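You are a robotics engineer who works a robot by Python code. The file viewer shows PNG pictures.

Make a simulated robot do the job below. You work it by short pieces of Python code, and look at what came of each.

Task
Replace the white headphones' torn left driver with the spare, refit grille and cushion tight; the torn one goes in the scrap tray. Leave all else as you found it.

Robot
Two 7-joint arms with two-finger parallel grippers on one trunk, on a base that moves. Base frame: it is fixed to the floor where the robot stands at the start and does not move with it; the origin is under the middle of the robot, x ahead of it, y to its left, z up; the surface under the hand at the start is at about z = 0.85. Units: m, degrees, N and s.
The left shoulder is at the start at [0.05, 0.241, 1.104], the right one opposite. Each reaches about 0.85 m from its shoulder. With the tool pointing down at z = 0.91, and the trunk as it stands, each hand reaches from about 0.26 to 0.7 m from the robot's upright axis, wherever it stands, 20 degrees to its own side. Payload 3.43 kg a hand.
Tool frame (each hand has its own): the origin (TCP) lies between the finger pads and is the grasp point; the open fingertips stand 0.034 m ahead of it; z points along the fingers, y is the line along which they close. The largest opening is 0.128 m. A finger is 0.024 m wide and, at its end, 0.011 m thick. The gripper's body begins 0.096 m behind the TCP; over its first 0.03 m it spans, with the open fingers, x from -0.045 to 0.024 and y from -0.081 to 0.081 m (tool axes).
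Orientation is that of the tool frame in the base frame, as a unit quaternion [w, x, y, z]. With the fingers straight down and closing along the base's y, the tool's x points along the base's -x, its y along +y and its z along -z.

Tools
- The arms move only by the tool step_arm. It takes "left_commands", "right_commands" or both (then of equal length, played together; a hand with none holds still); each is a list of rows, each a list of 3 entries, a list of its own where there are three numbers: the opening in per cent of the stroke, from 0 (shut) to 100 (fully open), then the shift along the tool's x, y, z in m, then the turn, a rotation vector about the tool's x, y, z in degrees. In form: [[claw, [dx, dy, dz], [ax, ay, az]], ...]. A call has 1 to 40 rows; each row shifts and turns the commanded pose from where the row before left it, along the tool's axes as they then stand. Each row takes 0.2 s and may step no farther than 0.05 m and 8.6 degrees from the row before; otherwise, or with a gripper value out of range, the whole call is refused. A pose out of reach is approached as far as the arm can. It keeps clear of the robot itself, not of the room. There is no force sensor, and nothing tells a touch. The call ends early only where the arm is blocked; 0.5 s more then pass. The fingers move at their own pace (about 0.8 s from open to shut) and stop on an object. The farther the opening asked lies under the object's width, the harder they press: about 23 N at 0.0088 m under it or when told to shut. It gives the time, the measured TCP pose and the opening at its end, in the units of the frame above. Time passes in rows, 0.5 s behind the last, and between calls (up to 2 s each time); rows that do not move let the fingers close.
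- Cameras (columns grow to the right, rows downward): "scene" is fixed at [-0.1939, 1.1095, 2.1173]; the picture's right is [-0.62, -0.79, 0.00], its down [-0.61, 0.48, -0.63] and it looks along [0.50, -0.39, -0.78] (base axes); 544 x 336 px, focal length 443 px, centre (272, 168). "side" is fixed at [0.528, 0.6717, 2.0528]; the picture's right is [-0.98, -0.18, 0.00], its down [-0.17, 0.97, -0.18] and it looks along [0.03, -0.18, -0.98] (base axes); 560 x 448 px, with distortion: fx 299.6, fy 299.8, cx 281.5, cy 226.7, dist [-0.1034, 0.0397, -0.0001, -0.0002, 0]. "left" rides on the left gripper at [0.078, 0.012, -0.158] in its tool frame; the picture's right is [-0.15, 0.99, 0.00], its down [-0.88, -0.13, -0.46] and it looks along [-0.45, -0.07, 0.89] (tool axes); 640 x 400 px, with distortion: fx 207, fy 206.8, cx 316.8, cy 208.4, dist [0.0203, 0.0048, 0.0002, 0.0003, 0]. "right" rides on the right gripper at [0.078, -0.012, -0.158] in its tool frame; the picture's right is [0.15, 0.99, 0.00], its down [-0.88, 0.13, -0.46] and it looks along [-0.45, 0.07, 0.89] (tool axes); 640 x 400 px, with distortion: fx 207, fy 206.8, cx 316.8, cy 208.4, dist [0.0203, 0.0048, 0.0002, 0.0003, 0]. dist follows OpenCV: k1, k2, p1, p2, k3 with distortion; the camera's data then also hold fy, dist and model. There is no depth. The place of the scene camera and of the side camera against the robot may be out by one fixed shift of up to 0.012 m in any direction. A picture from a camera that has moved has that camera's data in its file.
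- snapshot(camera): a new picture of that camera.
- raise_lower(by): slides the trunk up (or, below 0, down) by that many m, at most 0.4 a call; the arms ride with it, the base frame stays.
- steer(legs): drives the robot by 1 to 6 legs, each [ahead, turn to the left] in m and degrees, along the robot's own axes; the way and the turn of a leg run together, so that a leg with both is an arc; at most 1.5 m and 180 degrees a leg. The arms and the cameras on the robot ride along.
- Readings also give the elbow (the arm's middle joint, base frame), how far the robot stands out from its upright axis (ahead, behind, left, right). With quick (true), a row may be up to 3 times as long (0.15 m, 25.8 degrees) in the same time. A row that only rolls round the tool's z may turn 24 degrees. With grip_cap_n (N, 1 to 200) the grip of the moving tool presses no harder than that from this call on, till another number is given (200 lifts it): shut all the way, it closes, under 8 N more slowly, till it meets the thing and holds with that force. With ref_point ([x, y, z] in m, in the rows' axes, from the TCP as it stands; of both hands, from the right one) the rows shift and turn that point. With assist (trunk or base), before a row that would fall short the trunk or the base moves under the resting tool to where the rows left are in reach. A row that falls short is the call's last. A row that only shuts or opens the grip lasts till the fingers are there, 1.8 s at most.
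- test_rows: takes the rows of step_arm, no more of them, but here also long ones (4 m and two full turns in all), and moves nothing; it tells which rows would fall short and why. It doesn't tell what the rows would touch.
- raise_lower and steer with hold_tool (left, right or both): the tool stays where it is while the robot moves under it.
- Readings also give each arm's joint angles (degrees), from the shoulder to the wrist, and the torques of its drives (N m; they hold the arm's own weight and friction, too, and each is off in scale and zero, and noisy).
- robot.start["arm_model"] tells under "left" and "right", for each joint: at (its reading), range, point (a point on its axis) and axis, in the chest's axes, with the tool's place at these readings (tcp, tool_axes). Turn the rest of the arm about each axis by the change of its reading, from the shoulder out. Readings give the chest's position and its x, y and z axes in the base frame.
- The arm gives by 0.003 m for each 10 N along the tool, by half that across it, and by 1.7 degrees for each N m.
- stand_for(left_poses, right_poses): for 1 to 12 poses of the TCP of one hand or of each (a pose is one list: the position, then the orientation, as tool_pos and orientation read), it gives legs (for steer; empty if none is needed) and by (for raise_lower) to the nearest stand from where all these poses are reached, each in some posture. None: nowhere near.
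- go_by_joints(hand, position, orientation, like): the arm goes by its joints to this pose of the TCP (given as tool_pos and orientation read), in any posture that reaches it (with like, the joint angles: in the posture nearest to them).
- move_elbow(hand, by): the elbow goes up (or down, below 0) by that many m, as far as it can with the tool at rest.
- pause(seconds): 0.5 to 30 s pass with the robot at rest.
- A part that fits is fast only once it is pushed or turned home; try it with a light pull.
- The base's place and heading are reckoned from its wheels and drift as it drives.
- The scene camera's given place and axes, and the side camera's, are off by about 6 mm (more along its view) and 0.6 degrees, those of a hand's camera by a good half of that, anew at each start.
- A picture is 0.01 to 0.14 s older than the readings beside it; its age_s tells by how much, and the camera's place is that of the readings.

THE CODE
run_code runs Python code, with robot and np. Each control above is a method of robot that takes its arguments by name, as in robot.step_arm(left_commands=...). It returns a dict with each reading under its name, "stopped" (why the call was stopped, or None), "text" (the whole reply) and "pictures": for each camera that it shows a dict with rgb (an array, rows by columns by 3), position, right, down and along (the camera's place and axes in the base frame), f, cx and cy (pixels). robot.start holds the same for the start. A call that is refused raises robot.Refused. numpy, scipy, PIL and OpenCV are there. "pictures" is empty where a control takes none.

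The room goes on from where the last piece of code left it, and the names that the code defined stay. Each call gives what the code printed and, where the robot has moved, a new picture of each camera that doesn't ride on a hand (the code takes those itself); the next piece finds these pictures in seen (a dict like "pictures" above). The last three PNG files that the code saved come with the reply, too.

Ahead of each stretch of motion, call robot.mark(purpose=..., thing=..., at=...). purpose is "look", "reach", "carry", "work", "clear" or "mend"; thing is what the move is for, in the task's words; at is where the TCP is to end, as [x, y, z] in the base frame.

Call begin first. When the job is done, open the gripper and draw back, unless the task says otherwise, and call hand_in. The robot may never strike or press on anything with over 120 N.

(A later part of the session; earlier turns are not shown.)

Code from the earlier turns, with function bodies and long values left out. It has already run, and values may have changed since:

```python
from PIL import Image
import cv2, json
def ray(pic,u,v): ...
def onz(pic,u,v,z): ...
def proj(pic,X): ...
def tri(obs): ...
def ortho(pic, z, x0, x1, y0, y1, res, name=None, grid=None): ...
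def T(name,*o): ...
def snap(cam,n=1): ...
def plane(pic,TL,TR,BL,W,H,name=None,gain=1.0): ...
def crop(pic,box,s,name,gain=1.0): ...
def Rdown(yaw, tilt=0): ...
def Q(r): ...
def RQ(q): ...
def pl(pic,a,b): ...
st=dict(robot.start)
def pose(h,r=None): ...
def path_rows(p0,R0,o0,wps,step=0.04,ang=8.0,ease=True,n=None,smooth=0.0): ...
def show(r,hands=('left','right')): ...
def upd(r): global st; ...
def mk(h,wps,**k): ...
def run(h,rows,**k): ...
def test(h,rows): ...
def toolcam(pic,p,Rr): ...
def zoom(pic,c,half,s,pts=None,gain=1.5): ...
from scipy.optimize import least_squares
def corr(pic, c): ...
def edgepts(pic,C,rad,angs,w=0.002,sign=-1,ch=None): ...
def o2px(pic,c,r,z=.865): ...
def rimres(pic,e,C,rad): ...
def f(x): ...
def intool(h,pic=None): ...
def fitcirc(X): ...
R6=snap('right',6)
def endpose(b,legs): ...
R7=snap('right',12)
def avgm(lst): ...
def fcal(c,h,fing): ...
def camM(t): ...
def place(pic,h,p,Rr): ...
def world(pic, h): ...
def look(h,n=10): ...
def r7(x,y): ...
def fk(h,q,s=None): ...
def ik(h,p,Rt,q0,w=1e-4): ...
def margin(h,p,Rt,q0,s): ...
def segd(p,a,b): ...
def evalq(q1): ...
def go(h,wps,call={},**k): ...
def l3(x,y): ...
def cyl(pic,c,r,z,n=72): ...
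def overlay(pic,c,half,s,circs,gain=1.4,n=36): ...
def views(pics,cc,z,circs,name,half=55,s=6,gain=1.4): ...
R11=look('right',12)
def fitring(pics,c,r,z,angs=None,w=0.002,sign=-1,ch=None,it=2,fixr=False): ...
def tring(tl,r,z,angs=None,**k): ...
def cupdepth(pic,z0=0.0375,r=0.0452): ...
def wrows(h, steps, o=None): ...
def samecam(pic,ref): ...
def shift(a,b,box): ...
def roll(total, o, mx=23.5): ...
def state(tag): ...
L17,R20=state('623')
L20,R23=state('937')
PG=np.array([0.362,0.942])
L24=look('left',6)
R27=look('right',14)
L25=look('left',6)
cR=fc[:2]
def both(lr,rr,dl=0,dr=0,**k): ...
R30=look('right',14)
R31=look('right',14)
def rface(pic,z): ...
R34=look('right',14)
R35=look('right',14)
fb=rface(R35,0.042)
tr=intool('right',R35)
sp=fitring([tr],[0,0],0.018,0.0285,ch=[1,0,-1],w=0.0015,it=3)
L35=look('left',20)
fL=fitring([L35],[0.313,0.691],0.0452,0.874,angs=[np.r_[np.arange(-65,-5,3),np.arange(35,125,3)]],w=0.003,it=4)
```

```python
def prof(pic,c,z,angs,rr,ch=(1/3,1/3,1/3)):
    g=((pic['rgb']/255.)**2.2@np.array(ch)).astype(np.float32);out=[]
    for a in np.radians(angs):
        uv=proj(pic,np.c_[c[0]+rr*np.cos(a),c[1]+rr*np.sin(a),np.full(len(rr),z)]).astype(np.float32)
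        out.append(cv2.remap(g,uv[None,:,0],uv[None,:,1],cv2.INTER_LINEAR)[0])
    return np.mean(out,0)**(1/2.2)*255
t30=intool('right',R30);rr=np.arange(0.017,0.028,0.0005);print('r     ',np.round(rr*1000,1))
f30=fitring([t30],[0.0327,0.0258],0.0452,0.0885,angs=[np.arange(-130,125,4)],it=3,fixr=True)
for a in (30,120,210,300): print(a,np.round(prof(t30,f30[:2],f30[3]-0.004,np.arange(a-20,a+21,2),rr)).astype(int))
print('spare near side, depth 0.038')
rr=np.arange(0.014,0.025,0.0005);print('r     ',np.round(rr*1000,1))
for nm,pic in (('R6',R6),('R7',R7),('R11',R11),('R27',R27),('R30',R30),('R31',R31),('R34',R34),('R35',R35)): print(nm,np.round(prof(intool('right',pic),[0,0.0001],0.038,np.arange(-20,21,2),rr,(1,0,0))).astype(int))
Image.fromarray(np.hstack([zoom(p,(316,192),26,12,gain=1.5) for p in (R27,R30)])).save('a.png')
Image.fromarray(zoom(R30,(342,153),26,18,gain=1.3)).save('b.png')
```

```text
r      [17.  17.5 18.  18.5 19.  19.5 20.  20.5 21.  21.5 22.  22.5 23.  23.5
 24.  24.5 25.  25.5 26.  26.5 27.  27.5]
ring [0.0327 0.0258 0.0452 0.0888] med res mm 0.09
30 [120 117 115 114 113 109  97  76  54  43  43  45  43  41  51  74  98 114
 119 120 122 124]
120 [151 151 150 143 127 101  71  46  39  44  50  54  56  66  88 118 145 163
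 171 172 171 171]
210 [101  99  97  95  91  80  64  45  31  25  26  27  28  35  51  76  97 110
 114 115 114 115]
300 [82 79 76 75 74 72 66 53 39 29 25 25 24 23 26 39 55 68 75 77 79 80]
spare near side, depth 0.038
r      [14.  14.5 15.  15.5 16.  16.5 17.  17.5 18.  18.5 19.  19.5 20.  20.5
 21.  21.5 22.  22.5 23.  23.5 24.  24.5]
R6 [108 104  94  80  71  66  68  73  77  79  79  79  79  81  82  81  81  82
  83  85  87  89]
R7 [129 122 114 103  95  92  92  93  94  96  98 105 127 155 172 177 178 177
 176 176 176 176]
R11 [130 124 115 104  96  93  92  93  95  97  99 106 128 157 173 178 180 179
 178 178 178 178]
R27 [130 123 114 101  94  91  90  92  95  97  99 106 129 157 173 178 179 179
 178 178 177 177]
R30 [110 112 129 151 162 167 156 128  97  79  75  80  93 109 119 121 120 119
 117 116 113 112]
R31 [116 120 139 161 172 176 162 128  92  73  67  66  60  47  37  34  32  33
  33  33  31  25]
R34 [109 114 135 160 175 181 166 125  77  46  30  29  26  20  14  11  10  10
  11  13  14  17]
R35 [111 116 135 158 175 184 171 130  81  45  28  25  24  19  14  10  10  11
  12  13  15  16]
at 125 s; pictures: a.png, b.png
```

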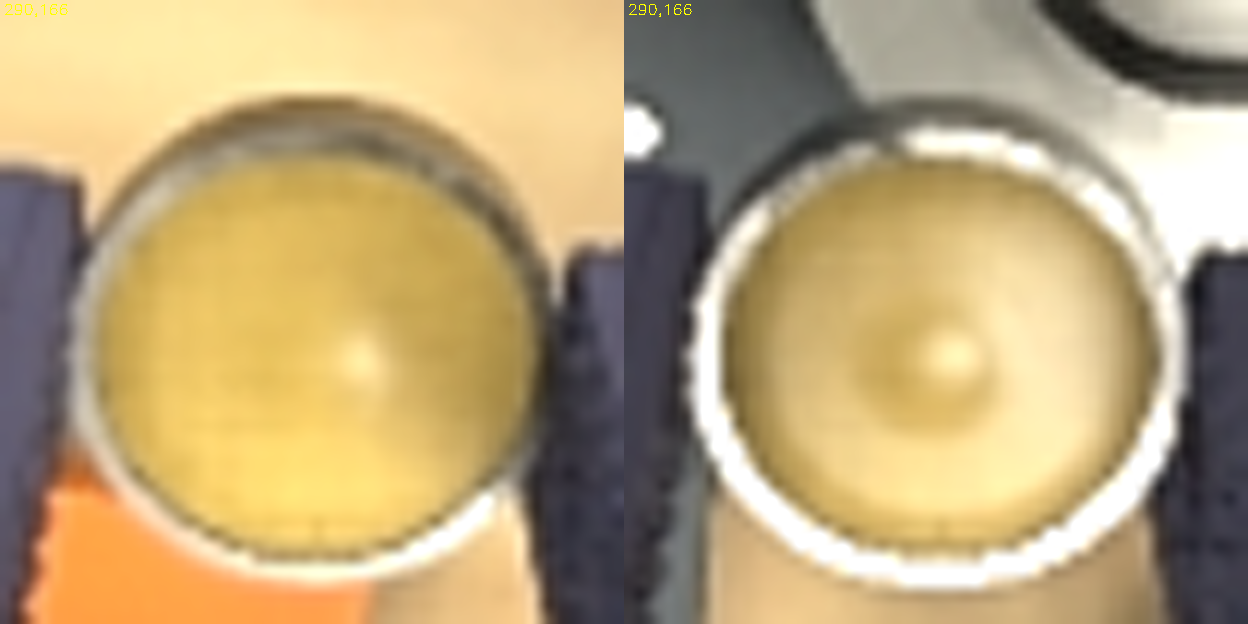

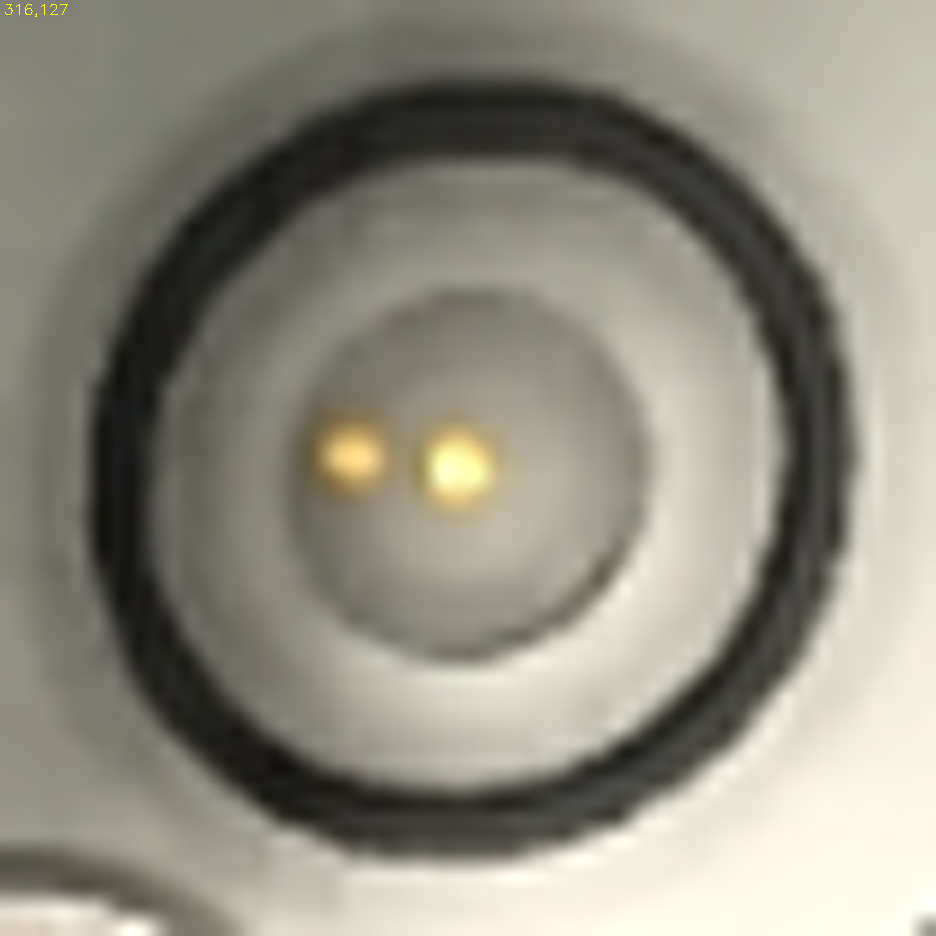

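```python
def fitfixed(pic,c,rings,it=3):
    c=np.array(c,float);dz=0
    for _ in range(it):
        E=[edgepts(pic,[*c,z+dz],r,np.radians(a),w=0.002,sign=sg) for r,z,a,sg in rings]
        def f(x):
            o=[]
            for (r,z,a,sg),e in zip(rings,E):
                X=np.array([onz(pic,u,v,z+x[2]) for u,v in e]);o+=list(np.linalg.norm(X[:,:2]-x[:2],axis=1)-r)
            return np.r_[o,x[2]*0.3]*1000
        s=least_squares(f,[*c,dz],loss='soft_l1',f_scale=0.3,x_scale=0.001);c=s.x[:2];dz=s.x[2]
    print(np.round(s.x,4),np.median(np.abs(s.fun)));return s.x
x=fitfixed(L35,[0.313,0.692],[(0.0451,0.874,np.r_[np.arange(-85,-5,3),np.arange(35,115,3)],-1),(0.0245,0.874,np.arange(0,70,3),1)])
cc=x[:2];z0=0.874+x[2];p,Rr=pose('right');pts=[]
for h in (0.004,0.006,0.008,0.010):
    for sx in (-1,1):
        for sy in (-1,1):
            d=Rr.apply([sx*0.0115,sy*0.0195,0]);pts.append(proj(L35,[[cc[0]+d[0],cc[1]+d[1],z0+h]])[0])
im=overlay(L35,(524,235),32,15,[(cc,0.0451,z0),(cc,0.0245,z0),(cc,0.0204,z0+0.004),(cc,0.018,z0+0.0135)],gain=2.2)
for u,v in pts: cv2.drawMarker(im,(int((u-492+.5)*15),int((v-203+.5)*15)),(255,255,0),cv2.MARKER_CROSS,9,1)
Image.fromarray(im).save('a.png')
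```

```text
[ 0.3117  0.6915 -0.0009] 0.27327720961380664
at 125 s; pictures: a.png
```

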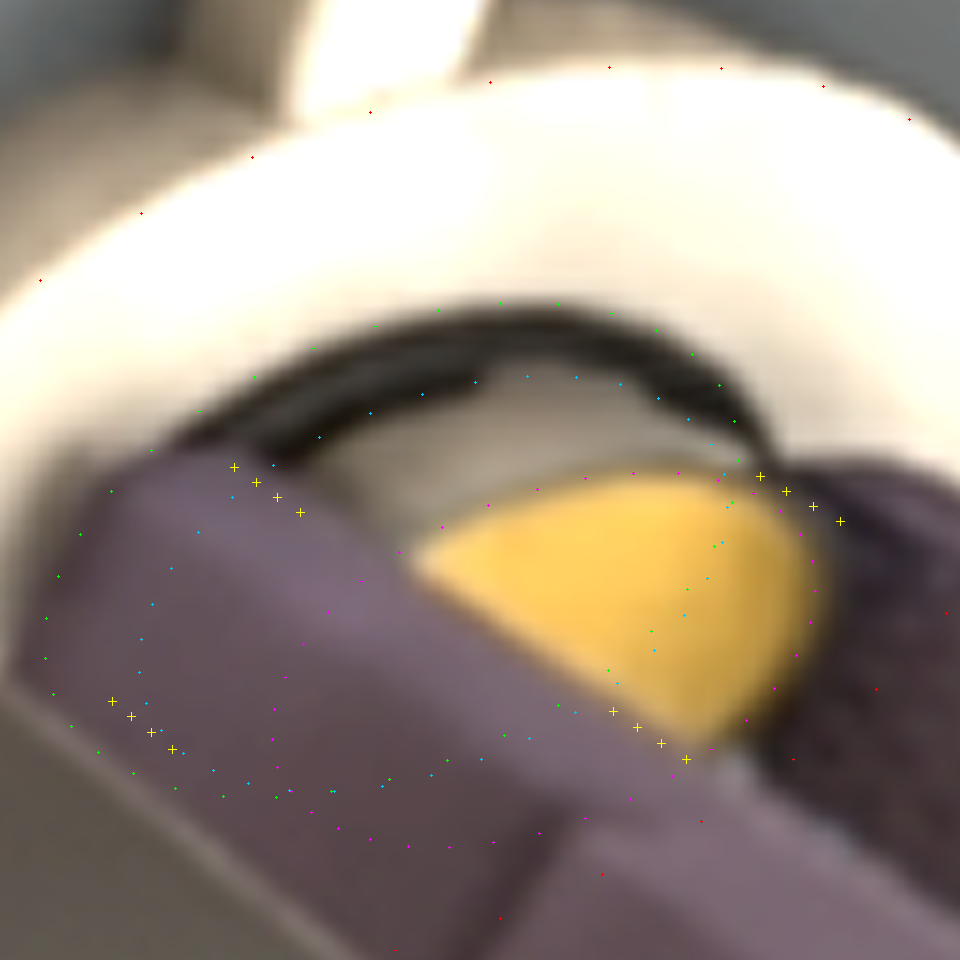

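```python
r=run('right',[[0,[0,0,-0.0006],[0,0,0]],[35,[0,0,0],[0,0,0]]])
R36=look('right',14);fb=rface(R36,0.042);tr=intool('right',R36);L36=look('left',14)
for z in (0.0285,0.031,0.033): sp=fitring([tr],[0,0],0.018,z,ch=[1,0,-1],w=0.002,it=3)
Image.fromarray(np.hstack([zoom(R36,(316,188),44,8,gain=1.4),overlay(L36,(524,235),32,11,[(cc,0.0245,z0),(cc,0.018,z0+0.0135),(cc,0.018,z0+0.0093)],gain=1.8)])).save('a.png')
```

```text
t 126.1 stopped None base [-0.0599, 0.5562, 20.1] chest [-0.06, 0.5569, 1.1009]
right [0.3147 0.6906 0.9151] yaw 5.2 z-axis [ 0.002  0.    -1.   ] open 0.0452 
  q [98.7, 14.8, -90.5, 99.8, -81.4, 90.3, -79.9] tau [12.27, 0.24, 5.82, -1.77, -0.02, -0.27, 0.03] elbow [0.3717, 0.3971, 1.1483]
ring [ 0.0003 -0.0001  0.0452  0.0422] med res mm 0.11
ring [0.0022 0.0001 0.0176 0.0285] med res mm 0.19
ring [0.0012 0.0002 0.0178 0.031 ] med res mm 0.20
ring [0.0003 0.0004 0.018  0.033 ] med res mm 0.20
at 126 s; pictures: scene, side, a.png
```

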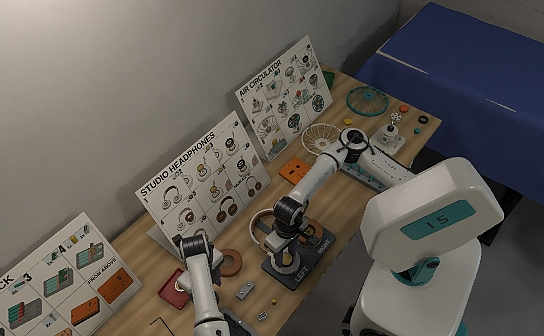

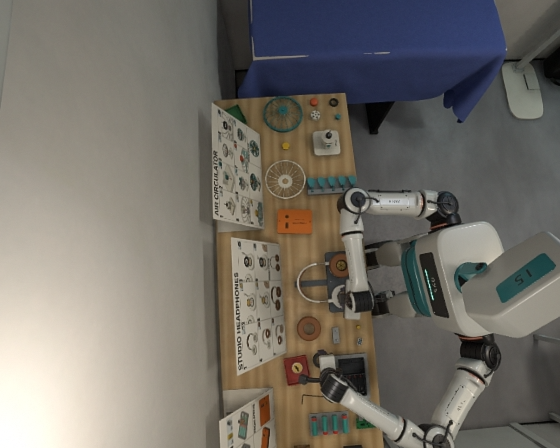

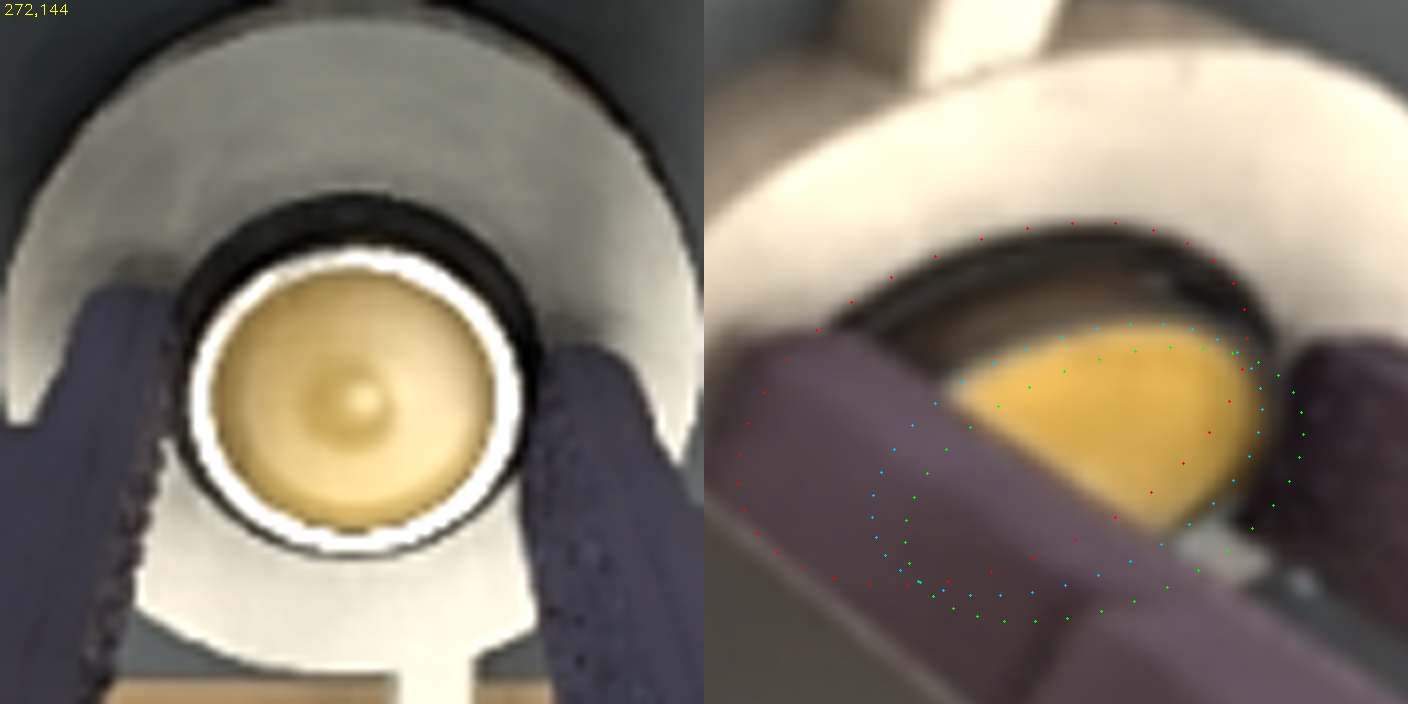

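```python
r=run('right',[[35,[0,0,-0.005],[0,0,0]],[35,[0,0,-0.003],[0,0,0]],[27,[0,0,0],[0,0,0]],[27,[0,0,0.002],[0,0,0]],[27,[0,0,0.0018],[0,0,0]],[27,[0,0,0.0012],[0,0,0]]])
R37=look('right',12);fb=rface(R37,0.047);tr=intool('right',R37);L37=look('left',12)
sp=fitring([tr],[0,0],0.018,fb[3]-0.0092,ch=[1,0,-1],w=0.002,it=3,angs=[np.r_[np.arange(-55,56,4),np.arange(125,236,4)]])
Image.fromarray(np.hstack([zoom(R37,(316,188),44,8,gain=1.4),overlay(L37,(524,235),32,11,[(cc,0.0245,z0),(cc,0.018,z0+0.0135),(cc,0.018,z0+0.0093)],gain=1.8)])).save('a.png')
```

```text
t 128.5 stopped None base [-0.0599, 0.5562, 20.1] chest [-0.0603, 0.5567, 1.1011]
right [0.3143 0.6911 0.9221] yaw 5.2 z-axis [ 0.004  0.002 -1.   ] open 0.0349 
  q [99.1, 14.8, -89.9, 99.6, -81.0, 90.8, -80.0] tau [10.01, 0.31, 3.28, -1.76, -0.13, -0.6, 0.01] elbow [0.3743, 0.3946, 1.1474]
ring [ 0.0004 -0.0001  0.0452  0.0485] med res mm 0.12
ring [0.0003 0.0001 0.018  0.0393] med res mm 0.30
at 129 s; pictures: scene, side, a.png
```

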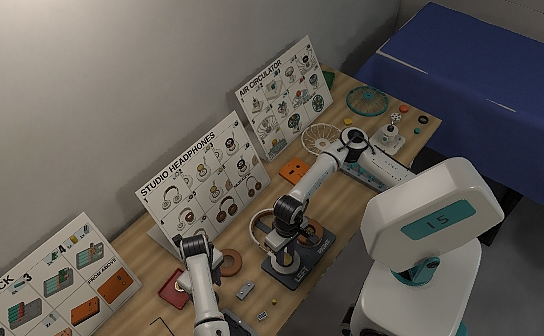

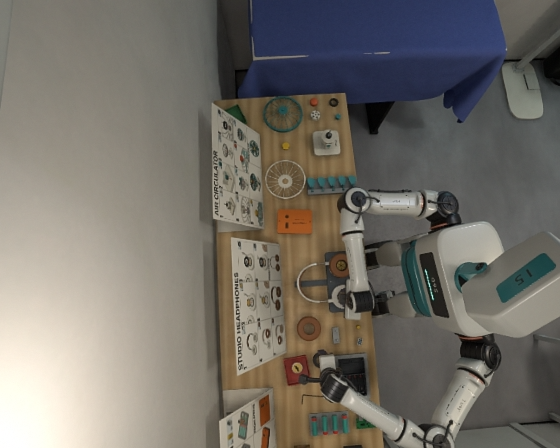

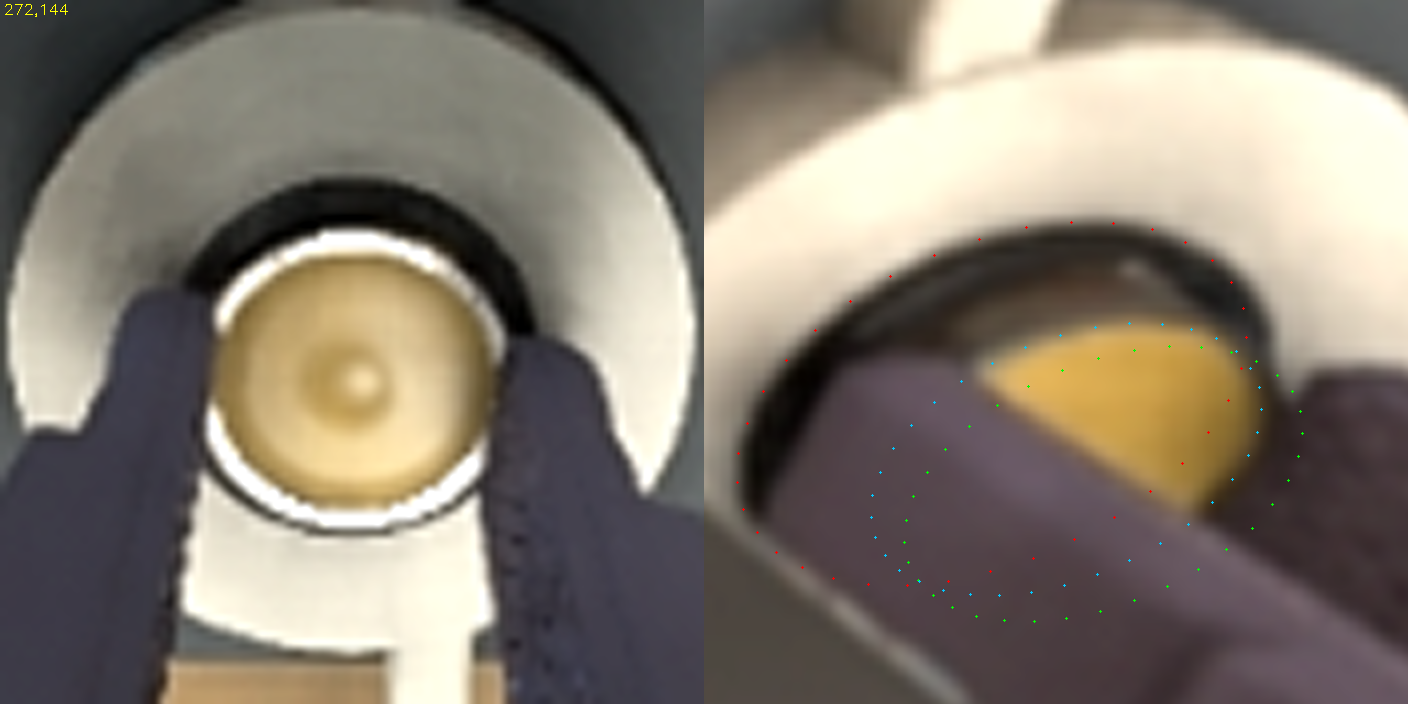

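```python
tl=intool('left',L37)
g0=fitring([intool('left',L25)],[0,0],0.029,0.0265,angs=[np.arange(125,236,4)],sign=1,it=3)
g0b=fitring([intool('left',L24)],[0,0],0.029,0.0265,angs=[np.arange(125,236,4)],sign=1,it=3)
zt=0.0265+(st['left_tool_pos'][2]-0.8855)
g=fitring([tl],[0,0],0.029,zt,angs=[np.arange(90,271,4)],sign=1,w=0.003,it=4)
d=np.array([g[0],g[1],zt-0.0265]);print(d)
robot.mark(purpose='reach',thing='left grille',at=[*PG,0.8855])
lr=[[57,(d*w).tolist(),[0,0,0]] for w in (0.12,0.25,0.28,0.22,0.1,0.03)]
rr=mk('right',[([0.318,0.685,0.965],Rdown(6),40),([0.39,0.45,1.005],Rdown(11),70)],smooth=0.6)
r=both(lr,rr,dl=2)
L38=look('left',8);R38=look('right',14)
g=fitring([intool('left',L38)],[0,0],0.029,0.0265,angs=[np.arange(125,236,4)],sign=1,it=3)
Image.fromarray(np.hstack([zoom(L38,(318,190),55,6,gain=1.6),zoom(R38,proj(R38,[[*cR,0.88]])[0],55,6,gain=1.3)])).save('a.png')
```

```text
ring [-0.0005 -0.0001  0.0293  0.0265] med res mm 0.21
ring [ 0.     -0.0001  0.0291  0.0265] med res mm 0.15
ring [ 0.0007 -0.0006  0.0288  0.0706] med res mm 0.08
[ 0.00072212 -0.00057266  0.0441    ]
t 131.3 stopped None base [-0.0599, 0.5562, 20.1] chest [-0.0614, 0.5564, 1.1048]
left [0.3639 0.9415 0.8963] yaw -166.0 z-axis [ 0.008 -0.017 -1.   ] open 0.0727 
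  q [107.6, 35.9, -112.6, 83.3, -73.5, 79.2, 36.8] tau [5.94, -1.65, 1.36, -0.84, -0.7, -0.86, 0.1] elbow [0.081, 1.0443, 1.1778]
right [0.39   0.4505 1.0011] yaw 10.8 z-axis [-0.005 -0.007 -1.   ] open 0.089 
  q [104.3, 57.8, -81.7, 114.8, -73.8, 105.5, -110.7] tau [10.02, -1.39, 4.93, -2.11, 0.04, -0.14, 0.12] elbow [0.325, 0.1744, 1.1502]
ring [0.0141 0.0016 0.0399 0.0265] med res mm 0.71
at 131 s; pictures: scene, side, a.png
```

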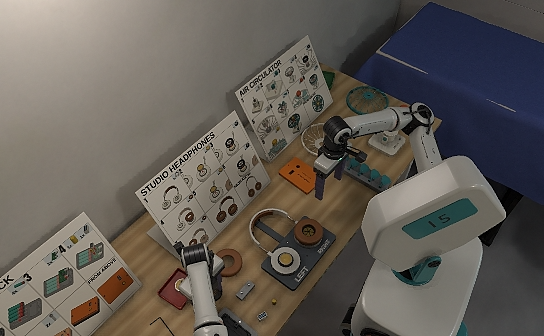

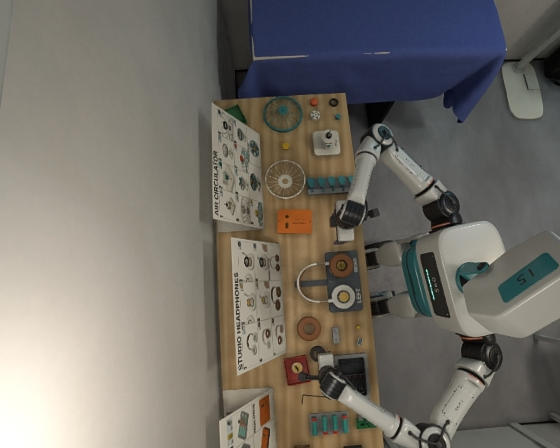

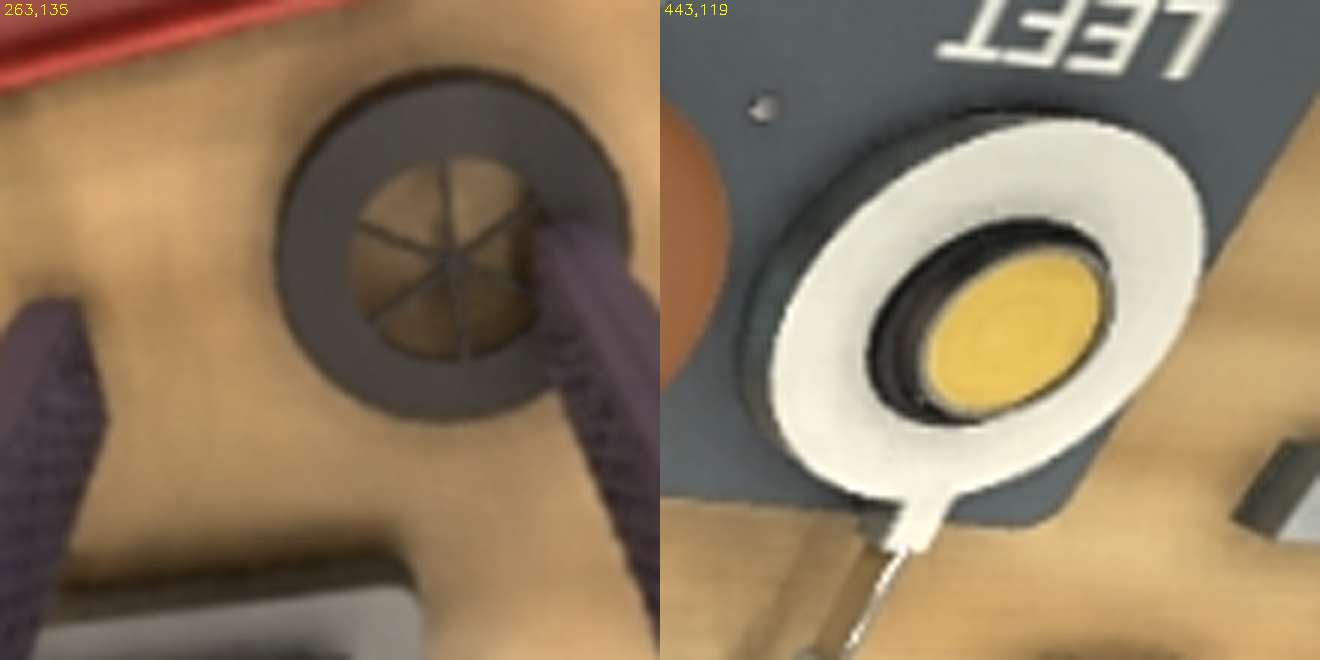

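```python
robot.mark(purpose='mend',thing='left grille',at=[*PG,0.907])
r=run('left',[[57,[0,0,-d],[0,0,0]] for d in (0.007,0.009,0.006)])
L39=look('left',12);tl=intool('left',L39);zt=0.0265+(st['left_tool_pos'][2]-0.8855)
c0=onz(tl,263+455/6,135+262/6-3,zt);print(c0)
g=fitring([tl],c0[:2],0.029,zt,angs=[np.arange(150,330,4)],sign=1,w=0.005,it=5)
crop(L39,(160,40,480,300),4,'a.png',1.3)
```

```text
t 132.3 stopped None base [-0.0599, 0.5562, 20.1] chest [-0.0609, 0.5562, 1.1059]
left [0.3622 0.9412 0.9075] yaw -165.9 z-axis [ 0.002  0.002 -1.   ] open 0.0728 
  q [109.1, 35.4, -112.2, 83.4, -73.4, 81.3, 37.6] tau [11.22, -1.45, 5.25, -1.8, 0.03, 0.07, -0.02] elbow [0.0827, 1.0404, 1.1826]
[0.00545918 0.02541835 0.0485    ]
ring [0.0079 0.0242 0.0294 0.0485] med res mm 0.23
at 132 s; pictures: scene, side, a.png
```

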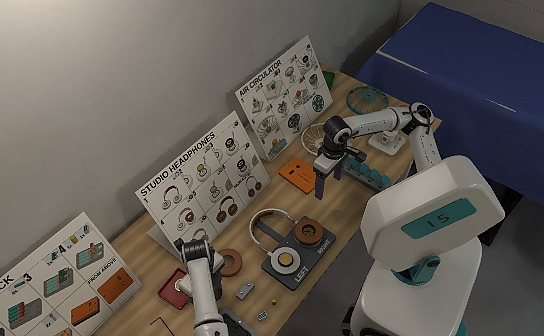

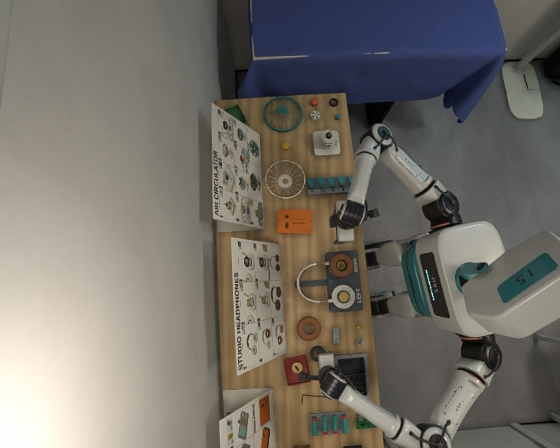

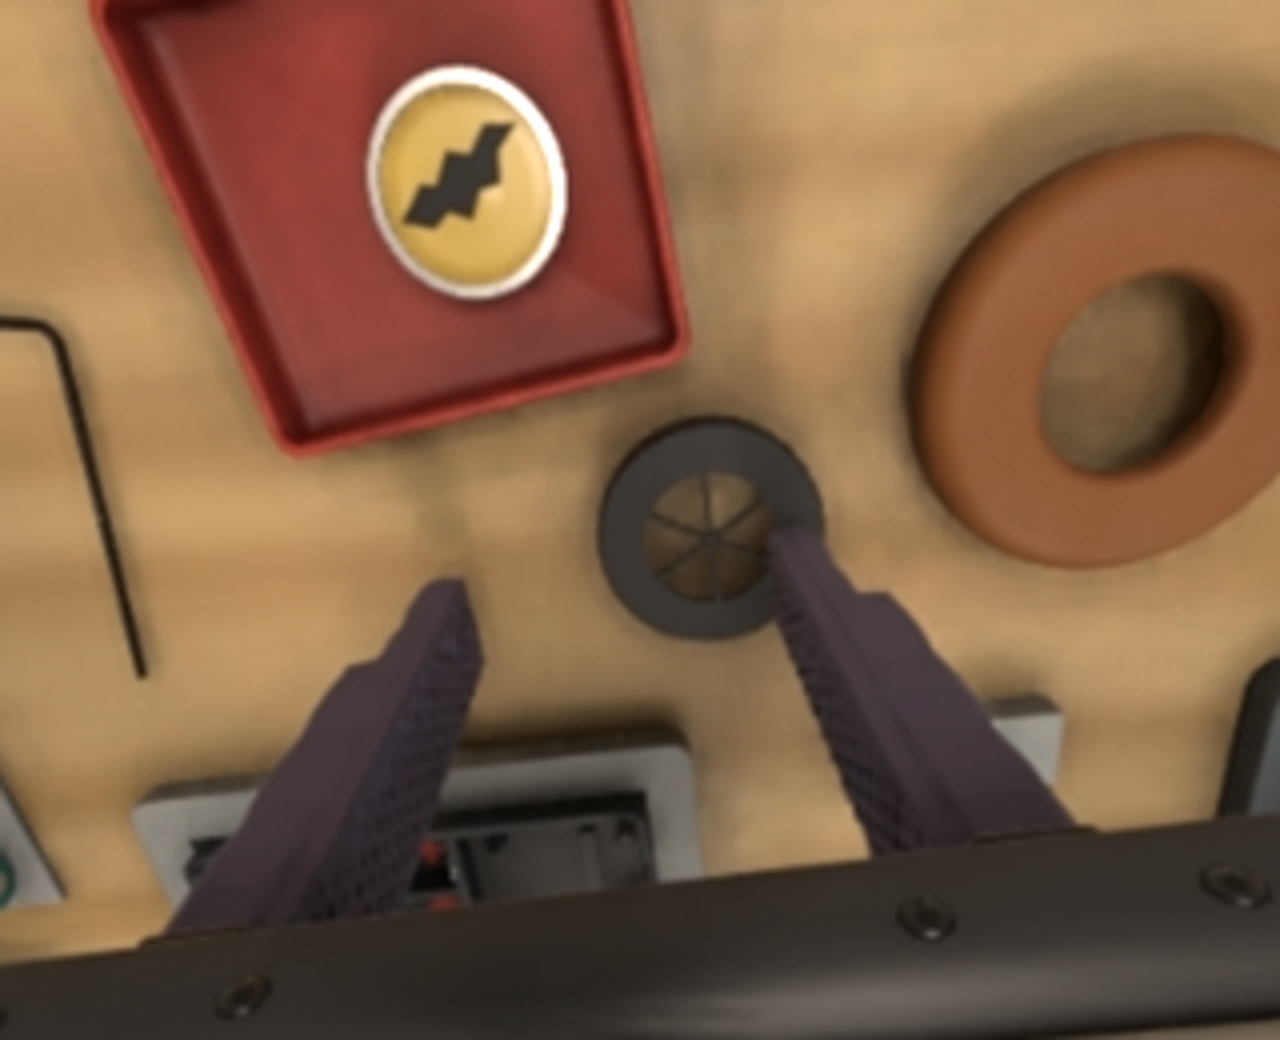

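```python
robot.mark(purpose='reach',thing='left grille',at=[0.3757,0.9196,0.8855])
p,Rr=pose('left');G=p+Rr.apply([g[0]+0.0003,g[1],0]);print(G)
r=go('left',[([G[0],G[1],0.903],Rdown(185),55),([G[0],G[1],0.8858],Rdown(185),55)],step=0.011,ang=5,smooth=0.3)
L40=look('left',8)
g=fitring([intool('left',L40)],[0,0],0.029,0.0265,angs=[np.arange(125,236,4)],sign=1,it=3)
gi=fitring([intool('left',L40)],[0,0],0.029,0.037,angs=[np.arange(-55,56,4)],sign=1,it=3)
Image.fromarray(overlay(intool('left',L40),(316,190),62,7,[([0,0],0.029,0.0265),([0,0],0.029,0.037)])).save('a.png')
```

```text
[0.3760456  0.91972098 0.90747615]
t 134.0 stopped None base [-0.0599, 0.5562, 20.1] chest [-0.0609, 0.5561, 1.1059]
left [0.3772 0.92   0.8859] yaw -175.3 z-axis [-0.     0.002 -1.   ] open 0.0707 
  q [105.7, 31.5, -111.5, 81.2, -74.7, 79.5, 30.3] tau [11.22, -0.68, 5.0, -1.32, -0.06, -0.14, 0.05] elbow [0.0993, 1.0291, 1.1745]
ring [-0.0005 -0.0001  0.0294  0.0265] med res mm 0.16
ring [-0.0009 -0.0002  0.0286  0.037 ] med res mm 0.16
at 134 s; pictures: scene, side, a.png
```

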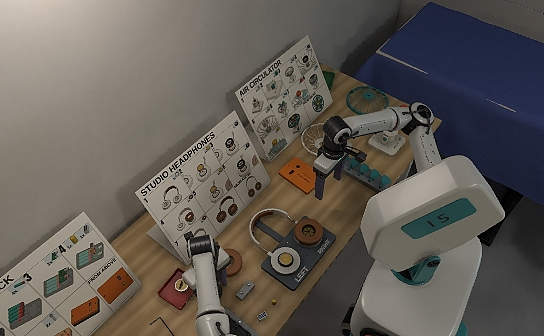

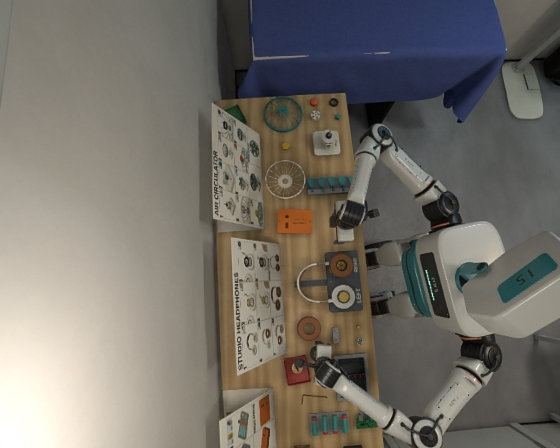

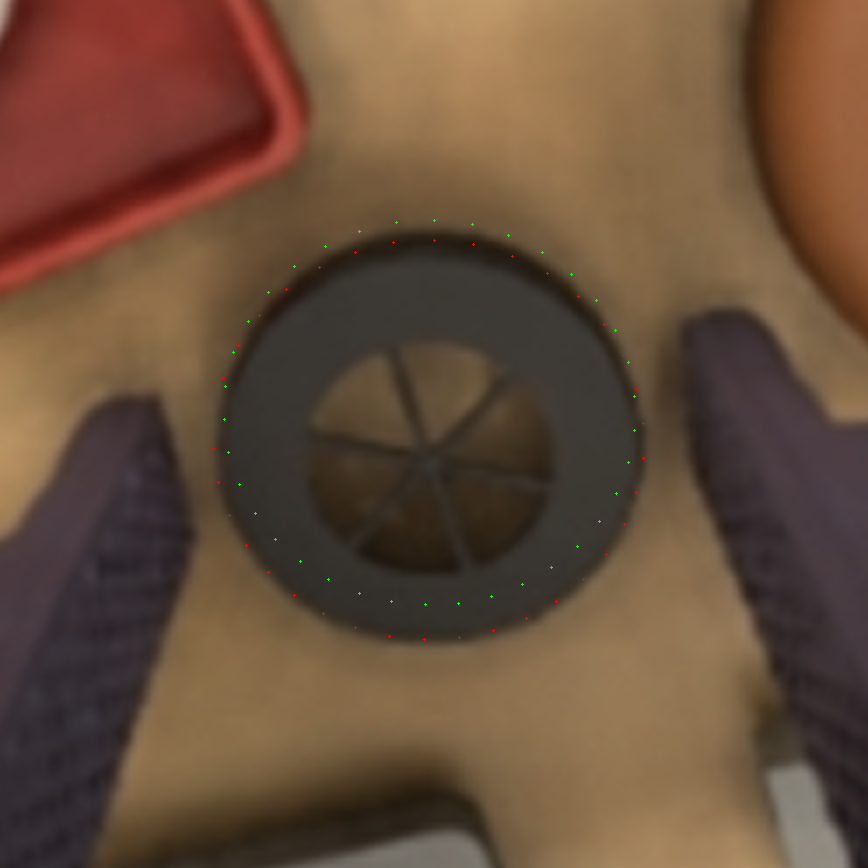

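```python
r=run('left',[[55,[-0.0007,0,0],[0,0,0]],[0,[0,0,0],[0,0,0]]],grip_cap_n=200)
if 0.054<st['left_opening']<0.06:
    robot.mark(purpose='carry',thing='left grille',at=[0.313,0.6905,0.916])
    p,Rr=pose('left')
    r=go('left',[([p[0],p[1],0.945],Rdown(195),0),([0.313,0.6905,0.948],Rdown(268),0),([0.313,0.6905,0.926],Rdown(278),0)],step=0.03,ang=8.2,smooth=0.6)
    L41=look('left',12);R39=look('right',8);fa=cupdepth(L41,0.052)
    g=fitring([intool('left',L41)],[0,0],0.029,0.0265,angs=[np.arange(125,236,4)],sign=1,it=3)
    gi=fitring([intool('left',L41)],[0,0],0.029,0.037,angs=[np.arange(-55,56,4)],sign=1,it=3)
    Image.fromarray(np.hstack([zoom(L41,(318,190),55,6,gain=1.6),zoom(R39,proj(R39,[[*cR,0.88]])[0],55,6,gain=1.3)])).save('a.png')
```

```text
t 135.2 stopped None base [-0.0599, 0.5562, 20.1] chest [-0.0609, 0.5561, 1.1059]
left [0.3758 0.9201 0.8862] yaw -175.3 z-axis [-0.     0.002 -1.   ] open 0.0566 
  q [105.7, 31.6, -111.5, 81.4, -74.8, 79.5, 30.3] tau [11.4, -0.77, 5.11, -1.57, -0.01, -0.03, -0.01] elbow [0.1006, 1.0304, 1.172]
t 138.5 stopped None base [-0.0599, 0.5562, 20.1] chest [-0.0604, 0.557, 1.1008]
left [0.3141 0.6922 0.9264] yaw -81.9 z-axis [ 0.002 -0.007 -1.   ] open 0.0566 
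  q [122.1, 8.7, -114.7, 98.4, -59.2, 68.9, 154.7] tau [9.71, 1.22, 4.36, -2.53, -0.07, -0.09, 0.04] elbow [0.1437, 0.9208, 1.2604]
ring [-0.0007 -0.0025  0.0452  0.0515] med res mm 0.15
ring [ 0.0002 -0.0002  0.0293  0.0265] med res mm 0.12
ring [0.0001 0.0001 0.028  0.037 ] med res mm 0.14
at 138 s; pictures: scene, side, a.png
```

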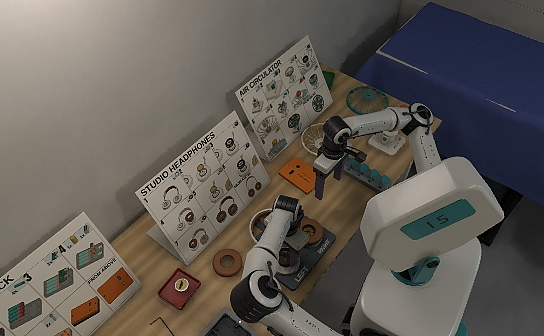

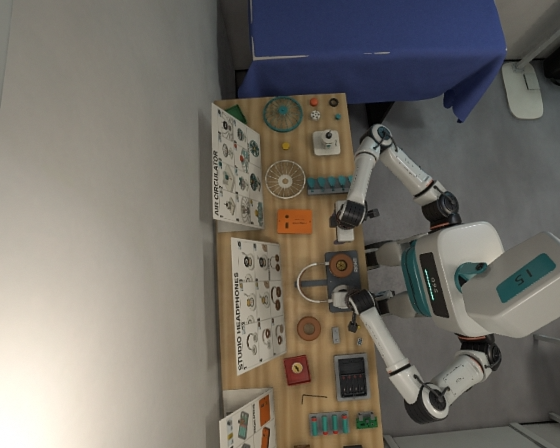

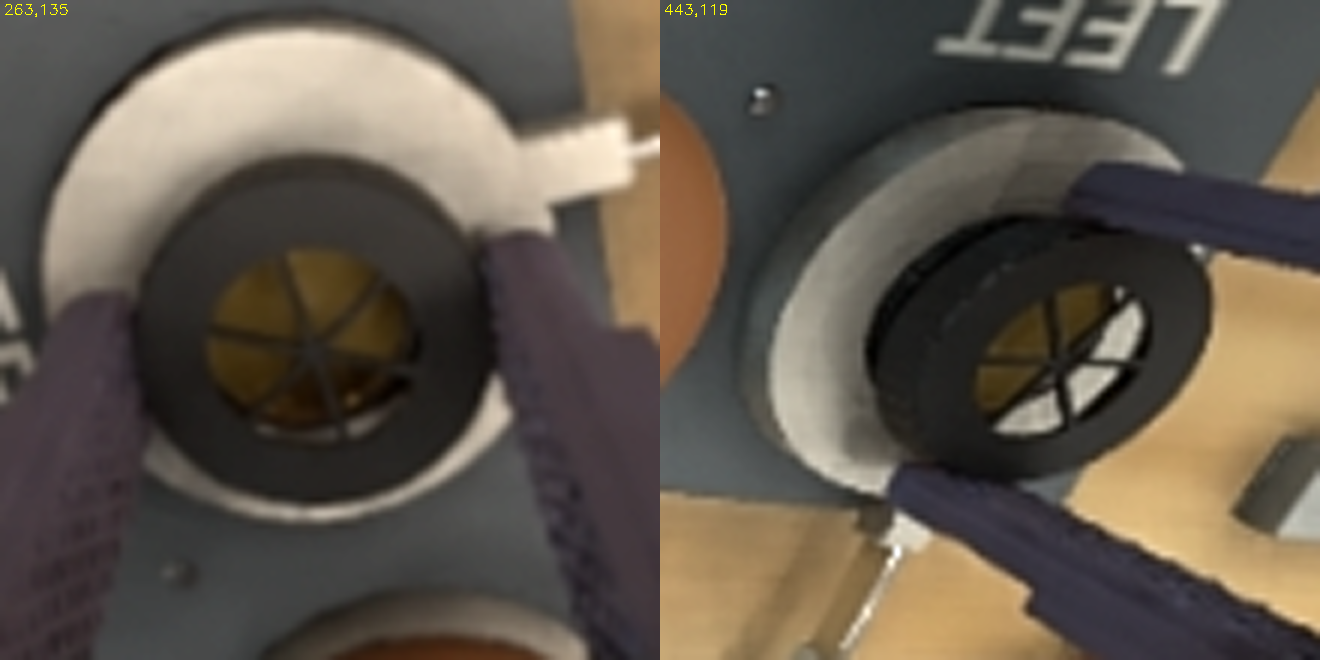

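```python
for pic in (L17,L20):
    a=cupdepth(pic,0.041);b=fitring([intool('left',pic)],[0,0],0.029,0.0265,angs=[np.arange(125,236,4)],sign=1,it=3);print('  face-grille',np.round(a[:2]-b[:2],4), 'r',round(b[2],4))
tgt=np.array([-0.0003,-0.0002])
d=np.array([fa[0]-tgt[0],fa[1]-tgt[1],fa[3]-0.0432]);print(d)
r=run('left',[[0,[d[0]*a,d[1]*a,d[2]*b],[0,0,0]] for a,b in ((0.6,0.15),(0.4,0.35),(0,0.35),(0,0.15))])
L42=look('left',12);fa=cupdepth(L42,0.043)
g=fitring([intool('left',L42)],[0,0],0.029,0.0265,angs=[np.arange(125,236,4)],sign=1,it=3)
```

```text
ring [-0.0006 -0.0001  0.0452  0.0405] med res mm 0.17
ring [ 0.     -0.0002  0.0293  0.0265] med res mm 0.17
  face-grille [-0.0006  0.    ] r 0.0293
ring [-0.0005 -0.0003  0.0452  0.0421] med res mm 0.14
ring [ 0.0005 -0.0002  0.0292  0.0265] med res mm 0.19
  face-grille [-0.001 -0.   ] r 0.0292
[-0.00044658 -0.00228902  0.00825755]
t 139.6 stopped None base [-0.0599, 0.5562, 20.1] chest [-0.0606, 0.5571, 1.1008]
left [0.3121 0.6906 0.9169] yaw -82.0 z-axis [ 0.003 -0.005 -1.   ] open 0.0566 
  q [121.5, 8.5, -115.3, 99.0, -59.8, 67.9, 155.2] tau [9.38, 1.02, 4.67, -2.95, -0.08, -0.17, -0.03] elbow [0.1446, 0.92, 1.255]
ring [-0.001  -0.0005  0.0452  0.0443] med res mm 0.15
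ring [-0.0011  0.      0.0283  0.0265] med res mm 0.16
at 140 s; pictures: scene, side
```

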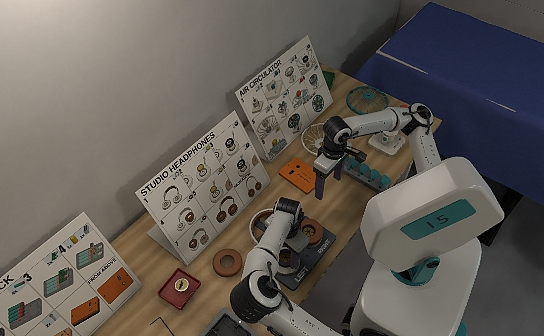

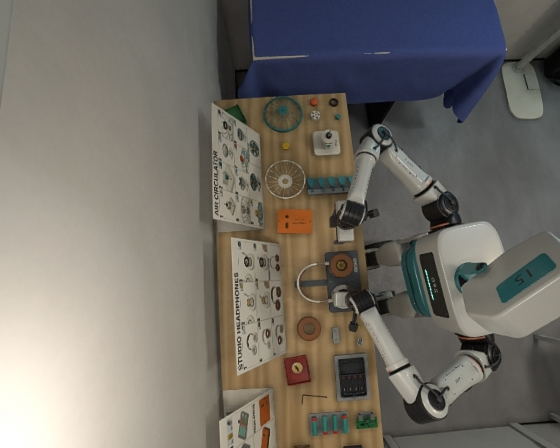

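```python
robot.mark(purpose='work',thing='left grille',at=[0.313,0.6905,0.911])
r=run('left',[[0,[-0.0004,-0.0003,0.001],[0,0,0]],[0,[0,0,0.0014],[0,0,0]],[0,[0,0,0.0008],[0,0,4]]]+[[0,[0,0,0.00004],[0,0,8.5]]]*17)
R11=R38
def state(tag,z=0.040):
    a=look('left',10);b=look('right',8);print(tag,'cup in tool:');x=cupdepth(a,z)
    g=fitring([intool('left',a)],[0,0],0.029,0.0265,angs=[np.arange(125,236,4)],sign=1,it=3)
    u,v=proj(R38,[[0.4058,0.7285,0.877]])[0].astype(int)
    try: print('band',shift(R38,b,(u-16,v-10,u+6,v+16)))
    except Exception: print('band moved')
    Image.fromarray(np.hstack([zoom(a,(318,190),85,4,gain=1.6),zoom(b,(495,175),85,4,gain=1.3)])).save('a.png');return a,b
L43,R40=state('on 148')
```

```text
t 143.9 stopped None base [-0.0599, 0.5562, 20.1] chest [-0.0599, 0.5567, 1.1023]
left [0.3133 0.6899 0.9163] yaw 129.4 z-axis [ 0.004  0.003 -1.   ] open 0.0566 
  q [107.1, 12.6, -99.7, 99.2, -74.5, 81.8, 13.2] tau [8.73, 0.23, 5.02, -0.84, 0.25, -0.13, -0.05] elbow [0.1636, 0.948, 1.1862]
on 148 cup in tool:
ring [-0.0012 -0.0001  0.0452  0.0416] med res mm 0.15
ring [-0.0009 -0.      0.0284  0.0265] med res mm 0.13
band [-1.11 -0.59  0.98]
at 144 s; pictures: scene, side, a.png
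```

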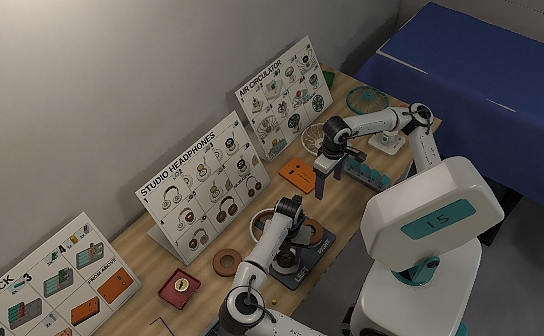

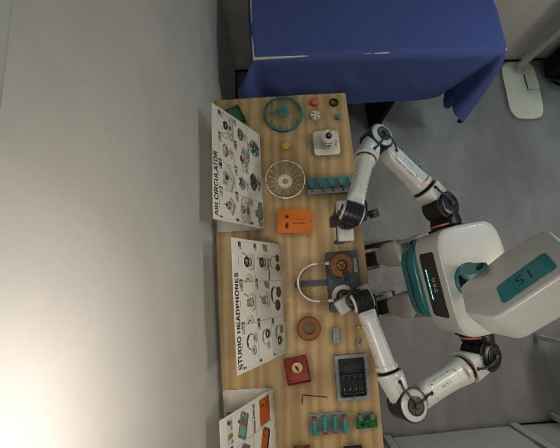

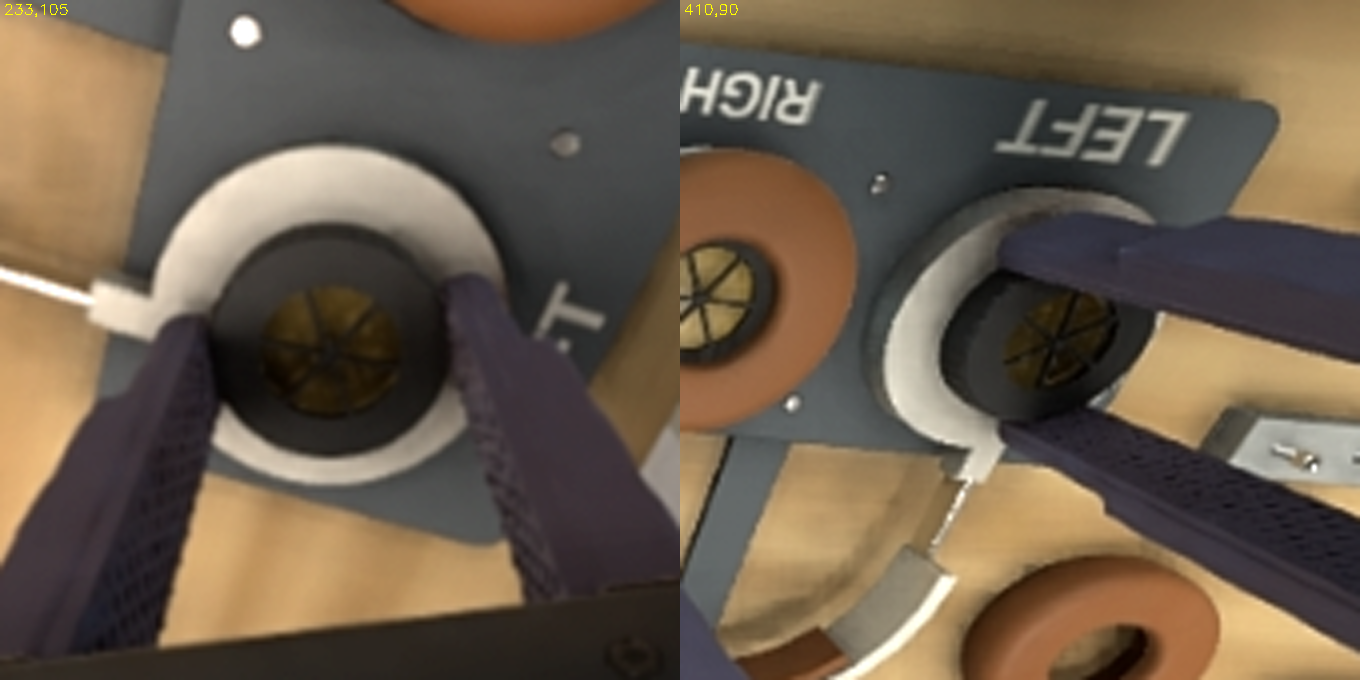

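```python
R38=R39
r=run('left',[[0,[0,0,0.00006],[0,0,8.5]]]*20)
L44,R41=state('on 318')
```

```text
t 148.2 stopped None base [-0.0599, 0.5562, 20.1] chest [-0.0609, 0.558, 1.105]
left [0.3133 0.6902 0.9158] yaw -40.5 z-axis [-0.001 -0.002 -1.   ] open 0.0566 
  q [98.1, 13.5, -90.5, 99.2, -82.0, 90.0, -155.2] tau [8.8, -0.96, 4.54, 0.02, 0.29, -0.56, -0.05] elbow [0.1713, 0.9547, 1.1489]
on 318 cup in tool:
ring [-0.0009 -0.0003  0.0452  0.0409] med res mm 0.16
ring [-0.0008  0.      0.0285  0.0265] med res mm 0.15
band [-0.45  0.17  0.98]
at 148 s; pictures: scene, side, a.png
```

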